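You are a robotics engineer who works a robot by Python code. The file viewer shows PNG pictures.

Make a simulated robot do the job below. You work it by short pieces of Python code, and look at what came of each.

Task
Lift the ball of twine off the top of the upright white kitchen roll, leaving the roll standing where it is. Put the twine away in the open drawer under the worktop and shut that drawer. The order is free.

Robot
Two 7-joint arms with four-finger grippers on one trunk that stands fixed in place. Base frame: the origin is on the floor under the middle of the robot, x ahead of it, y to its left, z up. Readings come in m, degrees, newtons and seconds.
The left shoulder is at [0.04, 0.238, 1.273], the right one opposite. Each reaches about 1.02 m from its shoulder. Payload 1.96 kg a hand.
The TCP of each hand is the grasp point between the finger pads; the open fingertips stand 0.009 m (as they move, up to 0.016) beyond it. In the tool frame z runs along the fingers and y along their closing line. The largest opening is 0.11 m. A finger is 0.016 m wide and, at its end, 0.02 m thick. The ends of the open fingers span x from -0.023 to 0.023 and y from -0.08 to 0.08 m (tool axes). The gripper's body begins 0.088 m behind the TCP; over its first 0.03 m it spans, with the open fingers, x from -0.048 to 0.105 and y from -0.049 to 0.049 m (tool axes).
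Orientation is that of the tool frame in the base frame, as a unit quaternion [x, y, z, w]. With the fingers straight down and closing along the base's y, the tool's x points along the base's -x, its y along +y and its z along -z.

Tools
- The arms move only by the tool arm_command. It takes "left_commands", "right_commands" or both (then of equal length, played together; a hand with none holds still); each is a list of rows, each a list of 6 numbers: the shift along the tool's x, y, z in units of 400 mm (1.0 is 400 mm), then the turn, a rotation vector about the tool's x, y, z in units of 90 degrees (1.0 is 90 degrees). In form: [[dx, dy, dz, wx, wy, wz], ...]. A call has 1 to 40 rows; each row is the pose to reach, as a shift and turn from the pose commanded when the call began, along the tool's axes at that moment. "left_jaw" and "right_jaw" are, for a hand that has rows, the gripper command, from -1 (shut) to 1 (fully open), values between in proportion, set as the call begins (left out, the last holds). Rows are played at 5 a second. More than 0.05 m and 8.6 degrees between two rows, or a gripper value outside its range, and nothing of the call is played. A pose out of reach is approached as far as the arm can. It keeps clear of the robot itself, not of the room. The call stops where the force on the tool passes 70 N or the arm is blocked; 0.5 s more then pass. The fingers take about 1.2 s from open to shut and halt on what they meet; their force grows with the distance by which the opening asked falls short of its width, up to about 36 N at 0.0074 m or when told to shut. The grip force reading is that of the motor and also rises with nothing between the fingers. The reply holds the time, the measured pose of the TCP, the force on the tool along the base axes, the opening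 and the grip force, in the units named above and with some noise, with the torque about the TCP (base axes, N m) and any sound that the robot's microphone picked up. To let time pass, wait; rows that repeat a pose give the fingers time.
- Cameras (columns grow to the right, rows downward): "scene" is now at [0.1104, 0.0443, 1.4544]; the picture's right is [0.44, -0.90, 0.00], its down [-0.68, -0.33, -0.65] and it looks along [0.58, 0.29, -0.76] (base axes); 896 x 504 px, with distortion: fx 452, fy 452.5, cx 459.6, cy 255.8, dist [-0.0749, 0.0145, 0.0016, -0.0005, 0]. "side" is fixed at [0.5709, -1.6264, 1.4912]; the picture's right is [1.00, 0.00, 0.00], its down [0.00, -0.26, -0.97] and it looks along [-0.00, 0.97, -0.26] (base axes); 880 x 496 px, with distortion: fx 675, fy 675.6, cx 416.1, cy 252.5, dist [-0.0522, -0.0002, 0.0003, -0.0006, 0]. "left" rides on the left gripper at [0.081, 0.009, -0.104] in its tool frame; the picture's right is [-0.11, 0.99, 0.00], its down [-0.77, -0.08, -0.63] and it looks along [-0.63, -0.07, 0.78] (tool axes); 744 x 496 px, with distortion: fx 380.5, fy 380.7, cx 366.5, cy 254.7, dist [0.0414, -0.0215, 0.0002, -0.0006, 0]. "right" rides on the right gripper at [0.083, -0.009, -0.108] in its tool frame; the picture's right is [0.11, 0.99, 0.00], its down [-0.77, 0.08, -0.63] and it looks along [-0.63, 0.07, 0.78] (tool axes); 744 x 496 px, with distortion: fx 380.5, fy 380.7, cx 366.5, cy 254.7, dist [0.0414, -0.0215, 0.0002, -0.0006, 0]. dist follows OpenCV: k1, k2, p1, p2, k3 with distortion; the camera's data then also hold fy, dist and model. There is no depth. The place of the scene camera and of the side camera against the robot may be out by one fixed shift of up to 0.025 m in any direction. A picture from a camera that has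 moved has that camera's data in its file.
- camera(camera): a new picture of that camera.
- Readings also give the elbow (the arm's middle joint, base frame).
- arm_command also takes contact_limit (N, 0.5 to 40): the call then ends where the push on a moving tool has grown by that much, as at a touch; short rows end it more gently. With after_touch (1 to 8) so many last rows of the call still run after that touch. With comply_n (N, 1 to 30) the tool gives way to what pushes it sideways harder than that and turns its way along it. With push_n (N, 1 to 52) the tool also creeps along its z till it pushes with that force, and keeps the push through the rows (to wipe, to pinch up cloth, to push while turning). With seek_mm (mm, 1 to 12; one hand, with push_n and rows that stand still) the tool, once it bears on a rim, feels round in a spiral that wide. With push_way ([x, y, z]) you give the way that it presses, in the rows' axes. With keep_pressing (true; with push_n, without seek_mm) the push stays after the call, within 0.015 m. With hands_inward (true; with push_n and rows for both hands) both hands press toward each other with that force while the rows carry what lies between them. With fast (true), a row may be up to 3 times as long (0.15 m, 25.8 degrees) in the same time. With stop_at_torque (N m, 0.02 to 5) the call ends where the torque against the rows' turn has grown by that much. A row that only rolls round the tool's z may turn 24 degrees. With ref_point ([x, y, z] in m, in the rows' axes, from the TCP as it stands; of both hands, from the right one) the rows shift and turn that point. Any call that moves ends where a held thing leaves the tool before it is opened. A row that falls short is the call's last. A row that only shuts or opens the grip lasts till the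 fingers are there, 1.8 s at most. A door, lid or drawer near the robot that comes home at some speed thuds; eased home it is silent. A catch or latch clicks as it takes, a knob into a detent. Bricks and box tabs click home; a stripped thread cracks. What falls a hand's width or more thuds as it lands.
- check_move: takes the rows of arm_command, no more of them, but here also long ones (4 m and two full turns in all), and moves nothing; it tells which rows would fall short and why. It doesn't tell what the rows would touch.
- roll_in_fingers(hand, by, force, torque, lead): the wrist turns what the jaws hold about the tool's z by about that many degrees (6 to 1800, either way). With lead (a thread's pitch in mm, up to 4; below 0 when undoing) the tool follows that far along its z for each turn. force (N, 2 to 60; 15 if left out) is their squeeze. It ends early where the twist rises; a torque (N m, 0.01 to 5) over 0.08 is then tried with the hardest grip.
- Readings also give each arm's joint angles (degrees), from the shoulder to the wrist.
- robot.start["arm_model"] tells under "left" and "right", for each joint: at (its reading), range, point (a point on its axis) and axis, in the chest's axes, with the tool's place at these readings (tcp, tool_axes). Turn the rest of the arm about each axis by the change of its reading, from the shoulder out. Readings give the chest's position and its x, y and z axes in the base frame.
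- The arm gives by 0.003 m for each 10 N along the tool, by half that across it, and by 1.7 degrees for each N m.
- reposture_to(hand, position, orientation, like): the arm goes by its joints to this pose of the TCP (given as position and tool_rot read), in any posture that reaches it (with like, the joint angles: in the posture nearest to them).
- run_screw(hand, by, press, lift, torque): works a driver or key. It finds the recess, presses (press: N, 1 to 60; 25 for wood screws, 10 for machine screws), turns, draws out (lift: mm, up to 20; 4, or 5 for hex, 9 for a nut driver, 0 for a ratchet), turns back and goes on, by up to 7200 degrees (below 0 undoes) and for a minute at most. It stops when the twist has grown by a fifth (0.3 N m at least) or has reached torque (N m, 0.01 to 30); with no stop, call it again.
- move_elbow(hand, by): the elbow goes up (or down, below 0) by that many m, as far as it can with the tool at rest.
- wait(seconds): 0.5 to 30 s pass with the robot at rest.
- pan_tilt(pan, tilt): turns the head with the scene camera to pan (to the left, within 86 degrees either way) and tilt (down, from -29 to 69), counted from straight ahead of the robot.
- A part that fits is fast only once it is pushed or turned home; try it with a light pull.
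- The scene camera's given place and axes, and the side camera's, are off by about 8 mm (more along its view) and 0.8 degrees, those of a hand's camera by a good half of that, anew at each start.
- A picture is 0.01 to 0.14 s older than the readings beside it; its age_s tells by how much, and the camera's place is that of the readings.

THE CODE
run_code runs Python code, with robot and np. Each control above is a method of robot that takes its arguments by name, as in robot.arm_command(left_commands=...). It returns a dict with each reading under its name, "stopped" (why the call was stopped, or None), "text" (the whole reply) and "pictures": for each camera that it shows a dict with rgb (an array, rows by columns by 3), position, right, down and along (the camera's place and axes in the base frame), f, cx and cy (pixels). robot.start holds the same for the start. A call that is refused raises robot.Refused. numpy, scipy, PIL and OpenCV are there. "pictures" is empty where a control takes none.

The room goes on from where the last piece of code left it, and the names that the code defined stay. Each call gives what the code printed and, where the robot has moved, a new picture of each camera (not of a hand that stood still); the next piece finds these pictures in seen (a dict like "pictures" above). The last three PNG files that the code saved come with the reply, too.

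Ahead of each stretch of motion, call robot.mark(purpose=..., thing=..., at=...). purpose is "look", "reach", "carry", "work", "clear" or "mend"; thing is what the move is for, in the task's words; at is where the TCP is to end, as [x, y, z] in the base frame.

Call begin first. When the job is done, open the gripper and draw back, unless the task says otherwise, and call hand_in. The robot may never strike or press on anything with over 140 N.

Request:
begin()

```text
The code runs in /workdir/runs/start0.
clock: 0.0
left_position: [0.3275, 0.1626, 1.4119]
left_tool_rot: [-0.052, 0.999, -0.001, -0.001]
left_wrist_force: [1.1, 0.4, 0.0]
left_ft_torque: [0.0, -0.03, -0.03]
left_width: 0.1099
left_grasp_force: 0.0
left_joint angles: [129.1, 37.8, -73.0, 117.5, -92.8, 136.8, -133.0]
left_elbow: [0.3209, 0.4829, 1.5155]
right_position: [0.3511, -0.1021, 1.3633]
right_tool_rot: [-0.05, 0.999, 0.0, -0.001]
right_wrist_force: [0.0, 0.3, -0.5]
right_ft_torque: [0.0, -0.01, 0.01]
right_width: 0.1102
right_grasp_force: 0.0
right_joint angles: [124.1, 30.4, -75.3, 118.6, -92.5, 126.1, -133.8]
right_elbow: [0.3648, -0.4341, 1.503]
chest position: [-0.0002, -0.0009, 1.2729]
chest axes: [[1.0, 0.0, 0.0], [0.0, 1.0, 0.0], [0.0, 0.0, 1.0]]
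head pan, tilt: [26.1, 49.4]
at 0 s; pictures: scene, right, left, side
```

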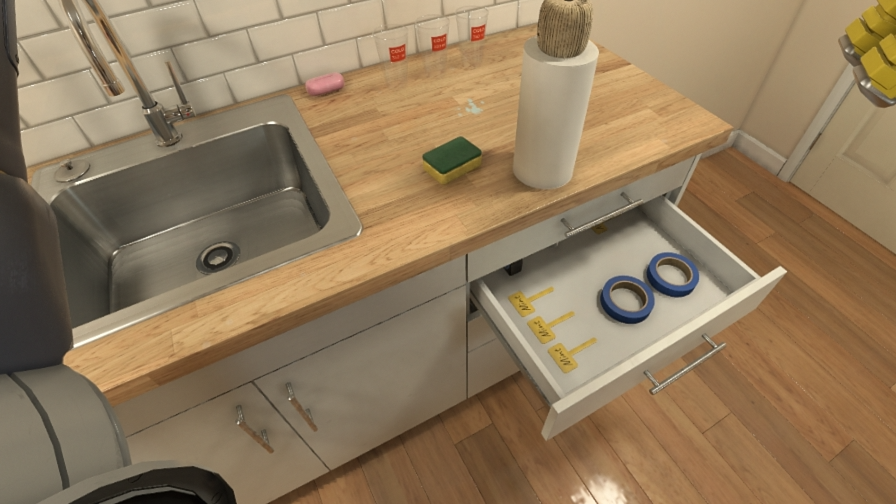

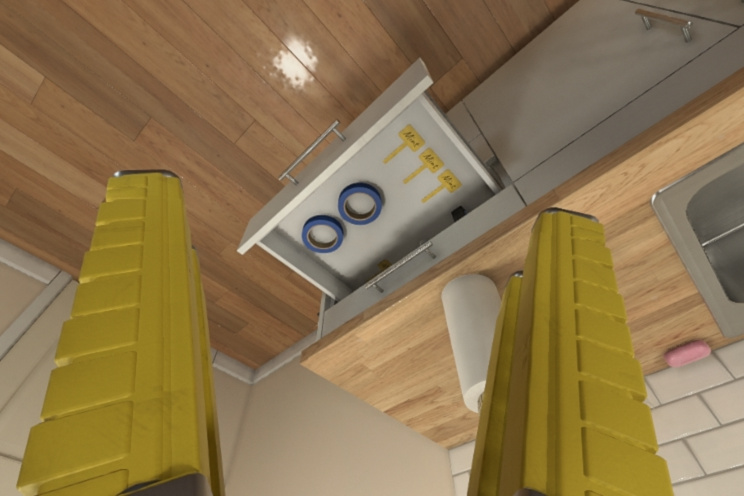

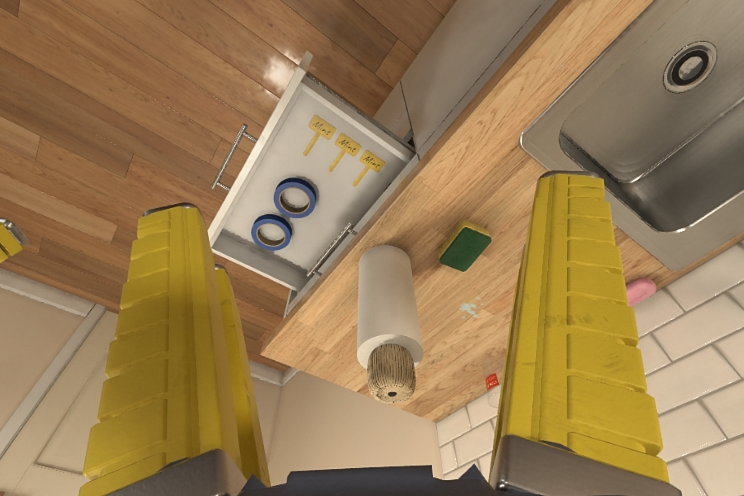

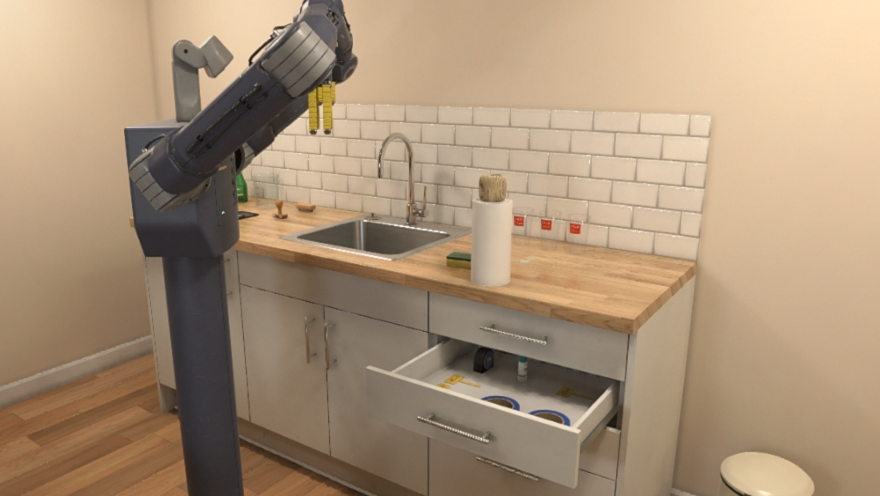

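```python
import cv2, numpy as np
from PIL import Image
S=robot.start
print(S.keys())
for k,p in S['pictures'].items():
    print(k,{a:(b if a!='rgb' else b.shape) for a,b in p.items()})
    Image.fromarray(p['rgb']).save(f'/workdir/runs/start0/s_{k}.png')
print(S['arm_model'])
print(S['text'])
P0=S['pictures']
def crop(p,box,sc,name):
    im=Image.fromarray(p['rgb']).crop(box)
    im=im.resize((im.width*sc,im.height*sc),Image.BICUBIC); im.save(name)
crop(P0['scene'],(440,0,800,460),3,'a.png')
crop(P0['side'],(340,150,700,496),3,'b.png')
crop(P0['left'],(180,30,520,420),3,'c.png')
```

```text
dict_keys(['stopped', 'text', 'clock', 'left_position', 'left_tool_rot', 'left_wrist_force', 'left_ft_torque', 'left_width', 'left_grasp_force', 'left_joint angles', 'left_elbow', 'right_position', 'right_tool_rot', 'right_wrist_force', 'right_ft_torque', 'right_width', 'right_grasp_force', 'right_joint angles', 'right_elbow', 'chest position', 'chest axes', 'head pan, tilt', 'pictures', 'arm_model'])
scene {'position': array([0.1104, 0.0443, 1.4544]), 'right': array([ 0.4397, -0.8981,  0.    ]), 'down': array([-0.6815, -0.3337, -0.6513]), 'along': array([ 0.5849,  0.2864, -0.7588]), 'f': 452.0, 'cx': 459.6, 'cy': 255.8, 'fy': 452.5, 'dist': array([-0.0749,  0.0145,  0.0016, -0.0005,  0.    ]), 'model': 'radial', 'age_s': 0.031, 'rgb': (504, 896, 3)}
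right {'position': array([ 0.2685, -0.1185,  1.4685]), 'right': array([-0.2065,  0.9784,  0.0015]), 'down': array([0.7609, 0.1597, 0.629 ]), 'along': array([ 0.6151,  0.131 , -0.7775]), 'f': 380.5, 'cx': 366.5, 'cy': 254.7, 'fy': 380.7, 'dist': array([ 0.0414, -0.0215,  0.0002, -0.0006,  0.    ]), 'model': 'radial', 'age_s': 0.033, 'rgb': (496, 744, 3)}
left {'position': array([0.248 , 0.1631, 1.5161]), 'right': array([ 0.0028,  1.    , -0.0027]), 'down': array([ 7.774e-01, -5.000e-04,  6.290e-01]), 'along': array([ 0.629 , -0.0038, -0.7774]), 'f': 380.5, 'cx': 366.5, 'cy': 254.7, 'fy': 380.7, 'dist': array([ 0.0414, -0.0215,  0.0002, -0.0006,  0.    ]), 'model': 'radial', 'age_s': 0.019, 'rgb': (496, 744, 3)}
side {'position': array([ 0.5709, -1.6264,  1.4912]), 'right': array([1.    , 0.0033, 0.    ]), 'down': array([ 9.000e-04, -2.554e-01, -9.668e-01]), 'along': array([-0.0032,  0.9668, -0.2554]), 'f': 675.0, 'cx': 416.1, 'cy': 252.5, 'fy': 675.6, 'dist': array([-0.0522, -0.0002,  0.0003, -0.0006,  0.    ]), 'model': 'radial', 'age_s': 0.047, 'rgb': (496, 880, 3)}
{'left': {'at': [129.14, 37.75, -73.01, 117.49, -92.83, 136.82, -133.0], 'range': [[-66.0, 170.0], [-23.0, 147.0], [-147.0, 147.0], [2.0, 144.0], [-164.0, 164.0], [-164.0, 164.0], [-172.0, 172.0]], 'point': [[0.04, 0.1611, 0.0], [0.04, 0.2383, 0.0], [0.1214, 0.3196, 0.0663], [0.3203, 0.4842, 0.2406], [0.3376, 0.3859, 0.2971], [0.3274, 0.1632, 0.3669], [0.3273, 0.1631, 0.3119]], 'axis': [[0.0, -1.0, 0.0], [-0.6312, 0.0, 0.7756], [-0.6133, -0.6123, -0.499], [0.7424, -0.231, -0.6289], [0.0438, 0.9534, -0.2986], [0.5683, 0.6546, 0.4985], [0.0007, 0.002, 1.0]], 'slides': [False, False, False, False, False, False, False], 'tcp': [0.3272, 0.1627, 0.139], 'tool_axes': [[-0.9945, -0.1047, 0.0009], [-0.1047, 0.9945, -0.0019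], [-0.0007, -0.002, -1.0]]}, 'right': {'at': [124.08, 30.42, -75.28, 118.64, -92.49, 126.1, -133.82], 'range': [[-66.0, 170.0], [-23.0, 147.0], [-147.0, 147.0], [2.0, 144.0], [-164.0, 164.0], [-164.0, 164.0], [-172.0, 172.0]], 'point': [[0.04, -0.1611, 0.0], [0.04, -0.2383, 0.0], [0.1348, -0.3055, 0.0641], [0.3648, -0.4348, 0.2299], [0.3775, -0.3291, 0.2729], [0.3515, -0.1015, 0.3182], [0.3514, -0.1014, 0.2632]], 'axis': [[0.0, -1.0, 0.0], [0.5603, 0.0, -0.8283], [0.7143, -0.5063, 0.4832], [-0.6485, -0.2191, 0.729], [-0.1113, 0.9747, 0.1939], [-0.6828, 0.5343, -0.4983], [-0.001, 0.0022, -1.0]], 'slides': [False, False, False, False, False, False, False], 'tcp': [0.3512, -0.101, 0.0903], 'tool_axes': [[-0.9949, -0.1013, 0.0008], [-0.1013, 0.9949, 0.0023], [-0.001, 0.0022, -1.0]]}}
clock: 0.0
left_position: [0.3275, 0.1626, 1.4119]
left_tool_rot: [-0.052, 0.999, -0.001, -0.001]
left_wrist_force: [1.1, 0.4, 0.0]
left_ft_torque: [0.0, -0.03, -0.03]
left_width: 0.1099
left_grasp_force: 0.0
left_joint angles: [129.1, 37.8, -73.0, 117.5, -92.8, 136.8, -133.0]
left_elbow: [0.3209, 0.4829, 1.5155]
right_position: [0.3511, -0.1021, 1.3633]
right_tool_rot: [-0.05, 0.999, 0.0, -0.001]
right_wrist_force: [0.0, 0.3, -0.5]
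right_ft_torque: [0.0, -0.01, 0.01]
right_width: 0.1102
right_grasp_force: 0.0
right_joint angles: [124.1, 30.4, -75.3, 118.6, -92.5, 126.1, -133.8]
right_elbow: [0.3648, -0.4341, 1.503]
chest position: [-0.0002, -0.0009, 1.2729]
chest axes: [[1.0, 0.0, 0.0], [0.0, 1.0, 0.0], [0.0, 0.0, 1.0]]
head pan, tilt: [26.1, 49.4]
at 0 s; pictures: a.png, b.png, c.png
```

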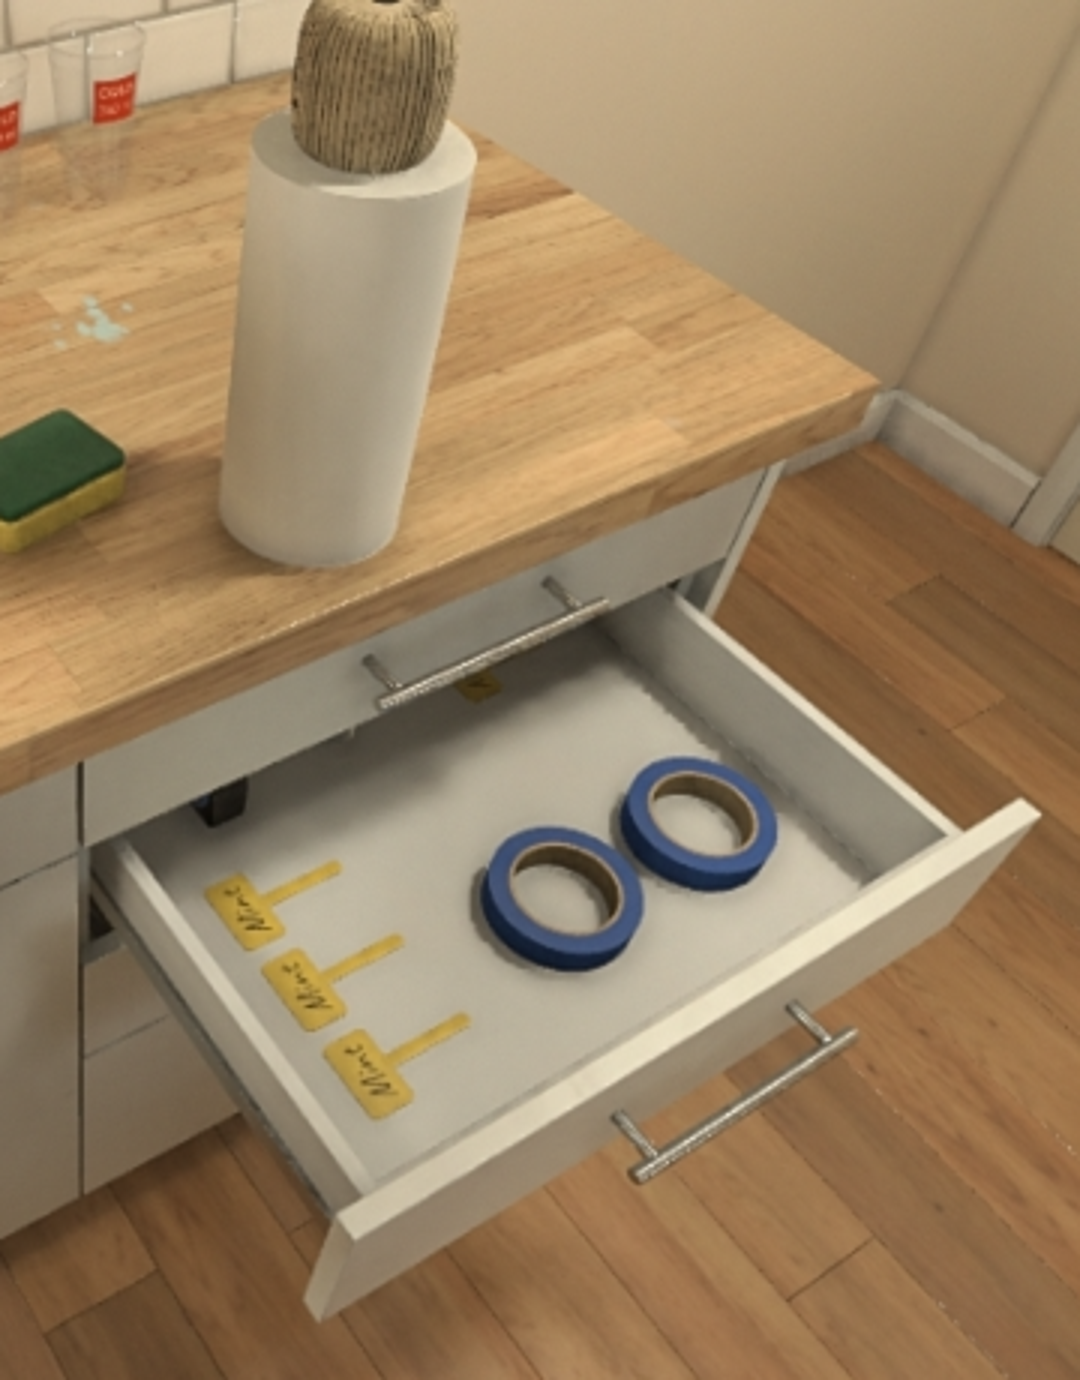

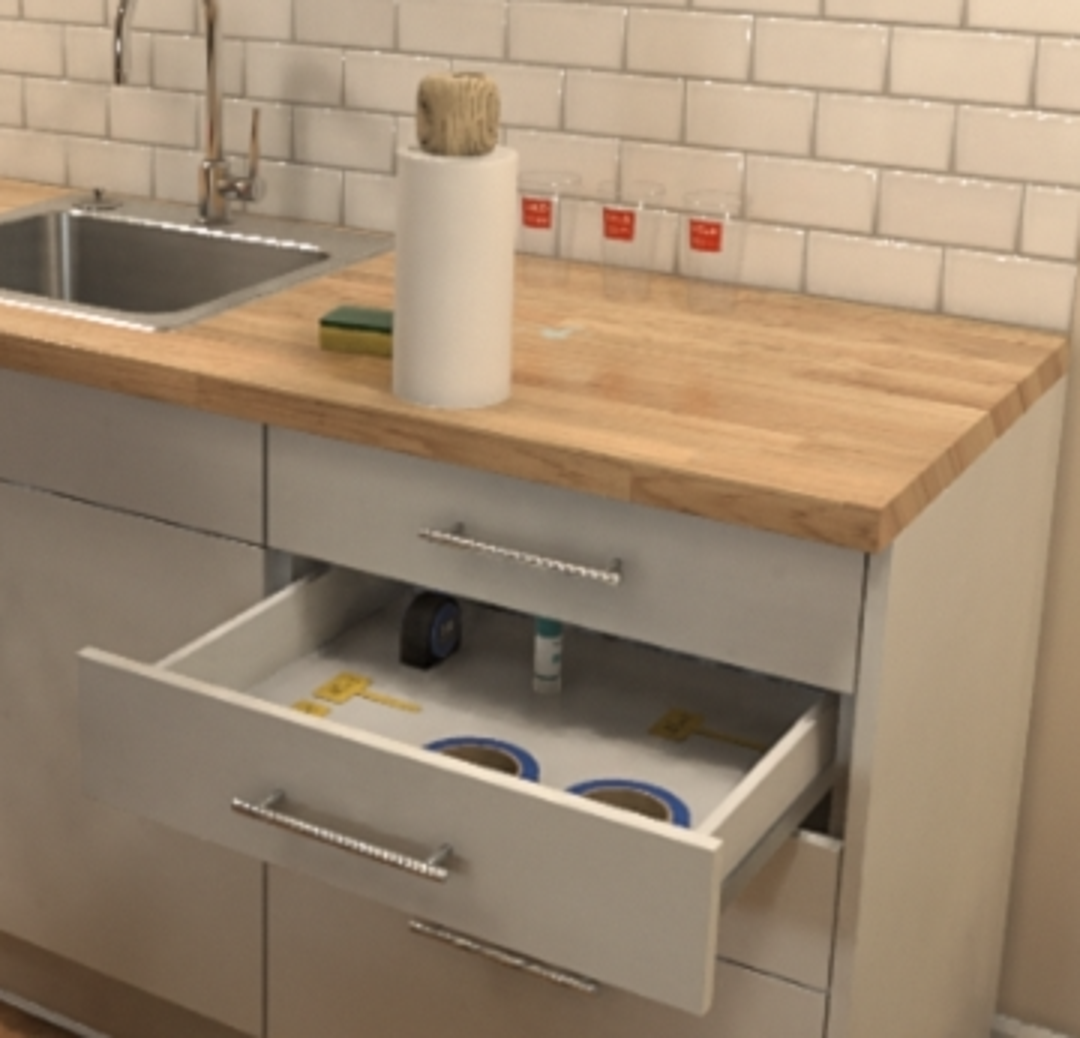

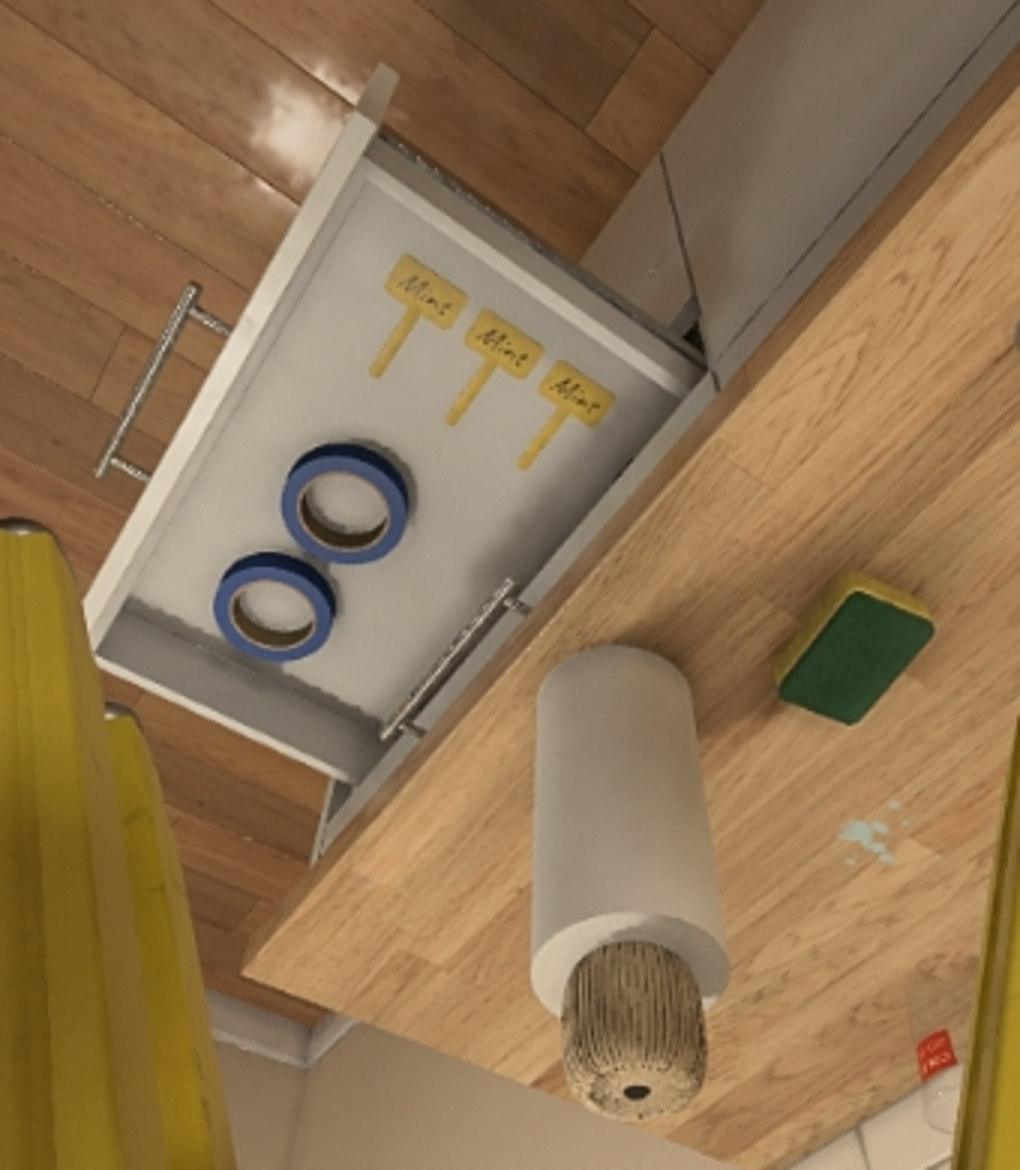

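```python
from scipy.spatial.transform import Rotation as Rot, Slerp
from scipy.optimize import least_squares
np.set_printoptions(precision=4,suppress=True)
def Kmat(p): return np.array([[p['f'],0,p['cx']],[0,p.get('fy',p['f']),p['cy']],[0,0,1.]])
def ray(p,uv):
    x=cv2.undistortPoints(np.array([[uv]],float),Kmat(p),np.array(p['dist'],float))[0,0]
    d=x[0]*np.array(p['right'])+x[1]*np.array(p['down'])+np.array(p['along'])
    return np.array(p['position']),d/np.linalg.norm(d)
def proj(p,X):
    X=np.atleast_2d(X)-p['position']
    C=np.stack([X@p['right'],X@p['down'],X@p['along']],1)
    uv,_=cv2.projectPoints(C.astype(float),np.zeros(3),np.zeros(3),Kmat(p),np.array(p['dist'],float))
    return uv[:,0]
def tri(obs):
    A=np.zeros((3,3));b=np.zeros(3);rs=[]
    for p,uv in obs:
        o,d=ray(p,uv);M=np.eye(3)-np.outer(d,d);A+=M;b+=M@o;rs.append((o,M))
    X=np.linalg.solve(A,b)
    return X,np.array([np.linalg.norm(M@(X-o)) for o,M in rs])
def onz(p,uv,z):
    o,d=ray(p,uv);return o+d*(z-o[2])/d[2]
sc=lambda u,v:(P0['scene'],(440+u/3-0.33,v/3-0.33))
sd=lambda u,v:(P0['side'],(340+u/3-0.33,150+v/3-0.33))
lf=lambda u,v:(P0['left'],(180+u/3-0.33,30+v/3-0.33))
feat={
 'front L outer top':[sc(355,1238),sd(80,655),lf(357,110)],
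 'front R outer top':[sc(1040,817),sd(712,848)],
 'front L outer bot':[sc(320,1322),lf(382,63)],
 'handle L':[sc(634,1176),sd(233,803),lf(193,285)],
 'handle R':[sc(856,1034),sd(446,875),lf(99,474)],
 'uhandle L':[sc(378,706),sd(420,533),lf(511,581)],
 'uhandle R':[sc(606,603),sd(620,578),lf(384,738)],
 'worktop corner':[sc(879,385),sd(880,512),lf(243,974)],
 'twine top':[sc(385,-2),sd(459,76),lf(637,1092)],
 'tape1':[sc(565,885),sd(478,762),lf(344,510)],
 'tape2':[sc(702,812),sd(628,806),lf(273,612)],
 'label tip1':[sc(338,867),sd(420,709),lf(523,468)],
 'sponge':[sc(62,410),lf(851,724)],
 'cab gap':[sc(81,848),sd(265,547),lf(710,372)],
}
for k,v in feat.items():
    print(k,*tri(v))
    if len(v)==3: print('    sc+sd',tri(v[:2])[0],' sd+lf',tri(v[1:])[0])
crop(P0['right'],(220,40,560,420),3,'a.png')
crop(P0['side'],(450,160,540,300),8,'b.png')
crop(P0['left'],(340,320,440,420),8,'c.png')
```

```text
front L outer top [0.4309 0.0288 0.7354] [0.0056 0.0023 0.0066]
    sc+sd [0.4329 0.024  0.7381]  sd+lf [0.4296 0.0337 0.7331]
front R outer top [ 0.9165 -0.3194  0.7445] [0.0014 0.0014]
front L outer bot [0.4298 0.0275 0.6003] [0.0061 0.0061]
handle L [ 0.5673 -0.1177  0.6704] [0.007  0.0017 0.0082]
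    sc+sd [ 0.5704 -0.1218  0.6736]  sd+lf [ 0.5653 -0.1137  0.6667]
handle R [ 0.7303 -0.2326  0.6698] [0.0099 0.0037 0.0125]
    sc+sd [ 0.734  -0.2388  0.6756]  sd+lf [ 0.7286 -0.2265  0.664 ]
uhandle L [0.737  0.1231 0.8137] [0.0046 0.0042 0.0087]
    sc+sd [0.7411 0.1231 0.8157]  sd+lf [0.7358 0.1237 0.8114]
uhandle R [0.9    0.0098 0.8143] [0.0077 0.0057 0.013 ]
    sc+sd [0.9047 0.0074 0.819 ]  sd+lf [0.8987 0.0124 0.81  ]
worktop corner [ 1.08   -0.1169  0.9221] [0.0114 0.0054 0.0164]
    sc+sd [ 1.0845 -0.1197  0.9292]  sd+lf [ 1.0789 -0.1143  0.9158]
twine top [0.7675 0.1998 1.2204] [0.0069 0.0084 0.0149]
    sc+sd [0.7732 0.2018 1.226 ]  sd+lf [0.7672 0.1992 1.2168]
tape1 [ 0.7749 -0.0313  0.6596] [0.0079 0.0076 0.0149]
    sc+sd [ 0.7812 -0.0341  0.6641]  sd+lf [ 0.773  -0.028   0.6552]
tape2 [ 0.889  -0.1119  0.6588] [0.009  0.01   0.0183]
    sc+sd [ 0.8962 -0.1148  0.6649]  sd+lf [ 0.8872 -0.1085  0.6536]
label tip1 [0.7411 0.1249 0.6349] [0.0049 0.005  0.0094]
    sc+sd [0.7449 0.1226 0.6379]  sd+lf [0.74   0.1278 0.6321]
sponge [0.7032 0.334  1.001 ] [0.0008 0.0008]
cab gap [0.5987 0.268  0.7444] [0.0028 0.0016 0.0042]
    sc+sd [0.6009 0.2691 0.7446]  sd+lf [0.5978 0.2676 0.7433]
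at 0 s; pictures: a.png, b.png, c.png
```

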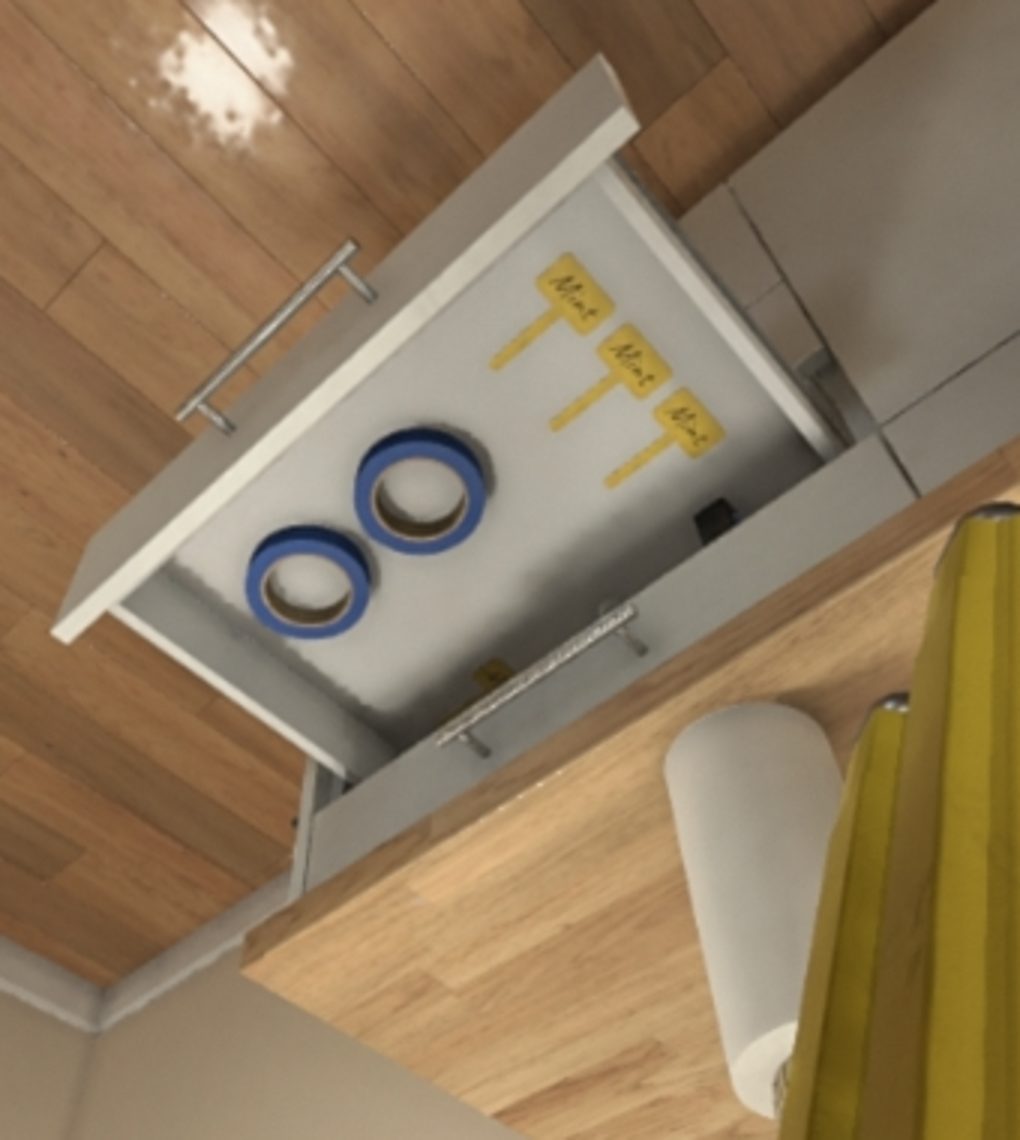

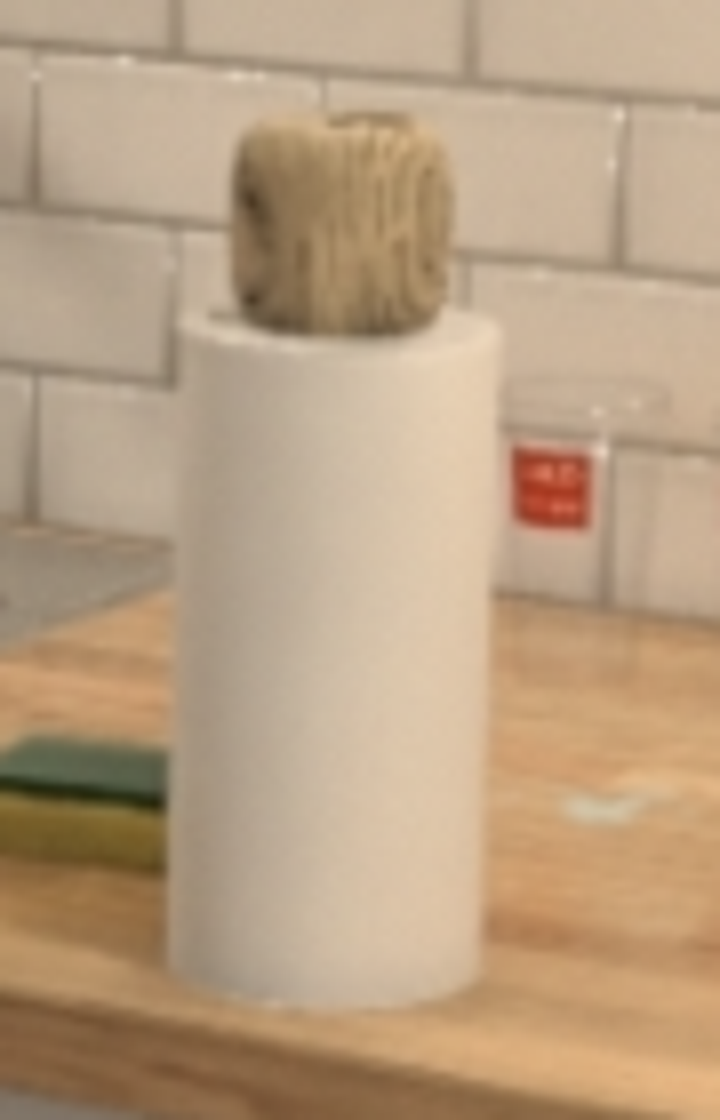

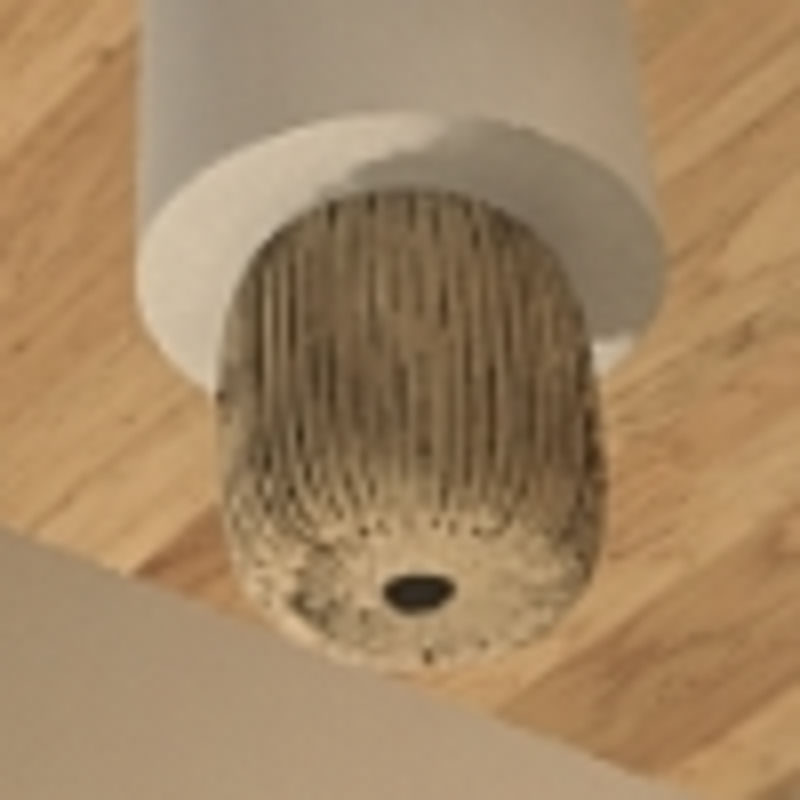

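```python
def mk(name,x0,y0,s): return lambda u,v:(name,(x0+(u+0.5)/s-0.5,y0+(v+0.5)/s-0.5))
sc=mk('scene',440,0,3);sd=mk('side',340,150,3);lf=mk('left',180,30,3);rt=mk('right',220,40,3)
sd8=mk('side',450,160,8);lf8=mk('left',340,320,8)
feat={
 'FLo':[sc(355,1238),sd(80,655),lf(357,110),rt(622,105)],
 'FLi':[sc(337,1213),sd(90,648),lf(380,125),rt(640,128)],
 'FRo':[sc(1040,817),sd(712,848),rt(52,631)],
 'FRi':[sc(1023,798),sd(722,840),rt(68,644)],
 'FLb':[sc(320,1322),lf(382,63),rt(600,53)],
 'hL':[sc(634,1176),sd(233,803),lf(193,285),rt(355,243)],
 'hR':[sc(856,1034),sd(446,875),lf(99,474),rt(179,417)],
 'uL':[sc(378,706),sd(420,533),lf(511,581),rt(634,609)],
 'uR':[sc(606,603),sd(620,578),lf(384,738),rt(438,742)],
 'wc':[sc(879,385),sd(880,512),lf(243,974),rt(243,971)],
 'tw':[sc(385,-2),sd8(345,122),lf8(419,593)],
 't1':[sc(566,889),lf(344,510),rt(419,497)],
 't2':[sc(702,814),lf(273,612),rt(306,589)],
 'l1':[sc(338,867),sd(420,709),lf(523,468),rt(610,485)],
 'l2':[sc(402,940),lf(451,423),rt(554,428)],
 'l3':[sc(468,1019),lf(375,376),rt(493,367)],
 'gap':[sc(81,848),sd(265,547),lf(710,372),rt(878,428)],
}
names=['scene','side','left','right']
def adj(p,d):
    q=dict(p);R=Rot.from_rotvec(d[3:]).as_matrix()
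    q['position']=p['position']+d[:3]
    for a in('right','down','along'):q[a]=R@p[a]
    return q
fk=list(feat)
X0=np.array([tri([(P0[n],uv) for n,uv in feat[k]])[0] for k in fk])
def res(x):
    D=x[:24].reshape(4,6);sh=x[24:27];X=dict(zip(fk,x[27:].reshape(-1,3)))
    C={n:adj(P0[n],D[i]+(np.r_[sh,0,0,0] if i<2 else 0)) for i,n in enumerate(names)}
    r=[]
    for k in fk:
        for n,uv in feat[k]: r+=list((proj(C[n],X[k])[0]-uv)/0.7)
    for i in range(4):
        s=1 if i<2 else .55
        r+=list(D[i,:3]/(0.006*s))+list(D[i,3:]/(np.radians(.55)*s))
    r+=list(sh/0.011)
    for a,b in[('FLo','FRo'),('FLi','FRi'),('FLo','FLi'),('hL','hR'),('uL','uR'),('t1','t2'),('l1','l2'),('l1','l3')]: r.append((X[a][2]-X[b][2])/0.001)
    r+=list((X['FLo'][:2]-X['FLb'][:2])/0.001)
    return np.array(r)
sol=least_squares(res,np.r_[np.zeros(27),X0.ravel()],loss='soft_l1')
x=sol.x;D=x[:24].reshape(4,6);sh=x[24:27];X=dict(zip(fk,x[27:].reshape(-1,3)))
print(np.c_[D[:,:3],np.degrees(D[:,3:])],sh,np.sqrt(np.mean(sol.fun**2)),np.abs(sol.fun).max())
for k in fk:print(k,X[k])
C={n:adj(P0[n],D[i]+(np.r_[sh,0,0,0] if i<2 else 0)) for i,n in enumerate(names)}
print('tcp in side',proj(C['side'],S['left_position']),proj(C['side'],S['right_position']),proj(P0['side'],S['right_position']))
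u=X['FRo']-X['FLo'];u[2]=0;print(np.linalg.norm(u));u/=np.linalg.norm(u);n=np.array([-u[1],u[0],0]);print(u,n,np.degrees(np.arctan2(n[1],n[0])))
for k in fk:print(k,np.array([(X[k]-X['FLo'])@u,(X[k]-X['FLo'])@n,X[k][2]]))
crop(P0['side'],(280,50,370,150),8,'b.png')
```

```text
[[ 0.0016  0.0001 -0.0013  0.4225  0.6072 -0.111 ]
 [-0.0006 -0.0001 -0.0015 -0.077   0.3877 -0.018 ]
 [-0.0024 -0.0005  0.0049 -0.0499  0.0261  0.3735]
 [ 0.0019  0.0005 -0.0023 -0.0397 -0.0005 -0.3231]] [ 0.0033 -0.     -0.0167] 0.5211316989005184 1.8225271777508771
FLo [0.4296 0.0287 0.7167]
FLi [0.4389 0.0426 0.7168]
FRo [ 0.9145 -0.3151  0.7168]
FRi [ 0.9256 -0.3027  0.7171]
FLb [0.4294 0.0287 0.5792]
hL [ 0.5679 -0.118   0.65  ]
hR [ 0.7314 -0.2335  0.6499]
uL [0.7403 0.1252 0.793 ]
uR [0.9037 0.0109 0.7931]
wc [ 1.0847 -0.1162  0.9023]
tw [0.7742 0.2019 1.2025]
t1 [ 0.7735 -0.0316  0.6373]
t2 [ 0.8875 -0.1119  0.6373]
l1 [0.7427 0.1281 0.613 ]
l2 [0.6994 0.0659 0.613 ]
l3 [0.6567 0.0046 0.613 ]
gap [0.5997 0.2728 0.7227]
tcp in side [[323.4951  98.7576]] [[318.7805 125.1616]] [[320.1377 133.6448]]
0.5943991629864848
[ 0.8158 -0.5783  0.    ] [0.5783 0.8158 0.    ] 54.668851276221936
FLo [0.     0.     0.7167]
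FLi [-0.0005  0.0167  0.7168]
FRo [0.5944 0.     0.7168]
FRi [0.5963 0.0165 0.7171]
FLb [-0.0002 -0.0001  0.5792]
hL [ 0.1976 -0.0397  0.65  ]
hR [ 0.3978 -0.0393  0.6499]
uL [0.1977 0.2584 0.793 ]
uR [0.3971 0.2597 0.7931]
wc [0.6182 0.2606 0.9023]
tw [0.1809 0.3406 1.2025]
t1 [0.3155 0.1498 0.6373]
t2 [0.4549 0.1501 0.6373]
l1 [0.198  0.2621 0.613 ]
l2 [0.1986 0.1865 0.613 ]
l3 [0.1992 0.1118 0.613 ]
gap [-0.0024  0.2976  0.7227]
at 0 s; pictures: b.png
```

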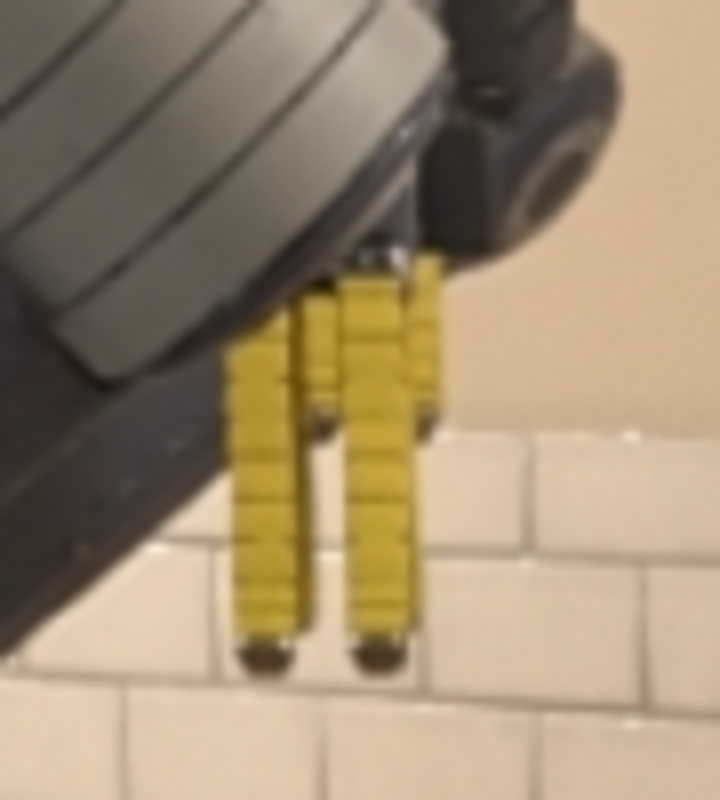

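```python
RR=Rot.from_quat(S['right_tool_rot']).as_matrix();RL=Rot.from_quat(S['left_tool_rot']).as_matrix()
s8=mk('side',280,50,8)
tips=[(np.array(S['right_position'])+RR@[0.015,-0.067,0.009],s8(266,673)),(np.array(S['right_position'])+RR@[-0.015,-0.067,0.009],s8(379,673)),
      (np.array(S['left_position'])+RL@[0.015,-0.067,0.009],s8(318,442)),(np.array(S['left_position'])+RL@[-0.015,-0.067,0.009],s8(416,442))]
def res2(x):
    r=list(res(x));Cs=adj(P0['side'],x[6:12]+np.r_[x[24:27],0,0,0])
    for Xt,(nn,uv) in tips: r+=list((proj(Cs,Xt)[0]-uv)/0.8)
    return np.array(r)
sol=least_squares(res2,x,loss='soft_l1')
x=sol.x;D=x[:24].reshape(4,6);sh=x[24:27];X=dict(zip(fk,x[27:].reshape(-1,3)))
print(np.c_[D[:,:3],np.degrees(D[:,3:])],sh,np.sqrt(np.mean(sol.fun**2)),np.abs(sol.fun).max(),sol.fun[-8:])
DC={nn:D[i]+(np.r_[sh,0,0,0] if i<2 else 0) for i,nn in enumerate(names)}
C={nn:adj(P0[nn],DC[nn]) for nn in names}
U=X['FRo']-X['FLo']+X['hR']-X['hL']+X['uR']-X['uL'];U[2]=0;U/=np.linalg.norm(U);N=np.array([-U[1],U[0],0]);O=X['FLo']*[1,1,0];Z=np.array([0,0,1.])
print(U,N,np.degrees(np.arctan2(N[1],N[0])))
toD=lambda p:np.stack([(p-O)@U,(p-O)@N,np.asarray(p)[...,2]],-1)
frD=lambda a,b,c:O+a*U+b*N+c*Z
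for k in fk:print(k,X[k],toD(X[k]))
def rect(p,z,ur=(-0.05,0.65),nr=(-0.08,0.42),s=1400):
    us=np.arange(ur[0],ur[1],1/s);ns=np.arange(nr[1],nr[0],-1/s)
    uu,nn=np.meshgrid(us,ns);pts=O+uu.reshape(-1,1)*U+nn.reshape(-1,1)*N+z*Z
    uv=proj(p,pts).reshape(*uu.shape,2).astype(np.float32)
    im=cv2.remap(p['rgb'],uv[...,0],uv[...,1],cv2.INTER_CUBIC).copy()
    for a in np.arange(0,0.61,0.1):
        c=int((a-ur[0])*s);cv2.line(im,(c,0),(c,im.shape[0]),(255,0,0),1);cv2.putText(im,'%.1f'%a,(c+2,12),0,0.45,(255,255,0))
    for a in np.arange(0,0.41,0.1):
        c=int((nr[1]-a)*s);cv2.line(im,(0,c),(im.shape[1],c),(255,0,0),1);cv2.putText(im,'%.1f'%a,(2,c-2),0,0.45,(255,255,0))
    return im
zf=X['l1'][2]
Image.fromarray(rect(C['scene'],zf)).save('a.png');Image.fromarray(rect(C['left'],zf)).save('b.png')
crop(P0['side'],(110,0,400,260),4,'c.png')
```

```text
[[ 0.0015 -0.0008 -0.0012  0.3937  0.615  -0.0056]
 [-0.0011  0.001  -0.0014 -0.0382  0.2755  0.0938]
 [-0.0048 -0.0009  0.0074 -0.0849  0.0487  0.4596]
 [-0.0003  0.0007  0.0002 -0.0485  0.0053 -0.2073]] [ 0.0013  0.0006 -0.0136] 0.5419393938943329 2.242920764361396 [ 0.1427 -0.1386  0.1361 -0.3731 -0.3629  0.15   -0.5964  0.0006]
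[ 0.818  -0.5753  0.    ] [0.5753 0.818  0.    ] 54.8809376208538
FLo [0.4264 0.0285 0.7218] [0.     0.     0.7218]
FLi [0.4355 0.0424 0.722 ] [-0.0005  0.0166  0.722 ]
FRo [ 0.9106 -0.3132  0.722 ] [ 0.5926 -0.001   0.722 ]
FRi [ 0.9216 -0.3008  0.7223] [0.5946 0.0155 0.7223]
FLb [0.4262 0.0285 0.5848] [-0.0001 -0.0001  0.5848]
hL [ 0.5645 -0.1174  0.6553] [ 0.197  -0.0399  0.6553]
hR [ 0.7277 -0.2323  0.6552] [ 0.3965 -0.04    0.6552]
uL [0.7355 0.1252 0.7985] [0.1973 0.2569 0.7985]
uR [0.8987 0.0117 0.7985] [0.396  0.258  0.7985]
wc [ 1.0795 -0.1145  0.9072] [0.6165 0.2587 0.9072]
tw [0.7684 0.2019 1.2067] [0.18   0.3386 1.2067]
t1 [ 0.769  -0.0309  0.6432] [0.3144 0.1485 0.6432]
t2 [ 0.8826 -0.1107  0.6432] [0.4533 0.1486 0.6432]
l1 [0.7381 0.1281 0.6188] [0.1977 0.2608 0.6188]
l2 [0.6951 0.0661 0.6188] [0.1982 0.1854 0.6188]
l3 [0.6527 0.005  0.6188] [0.1987 0.1109 0.6188]
gap [0.5952 0.2719 0.7283] [-0.002   0.2962  0.7283]
at 0 s; pictures: a.png, b.png, c.png
```

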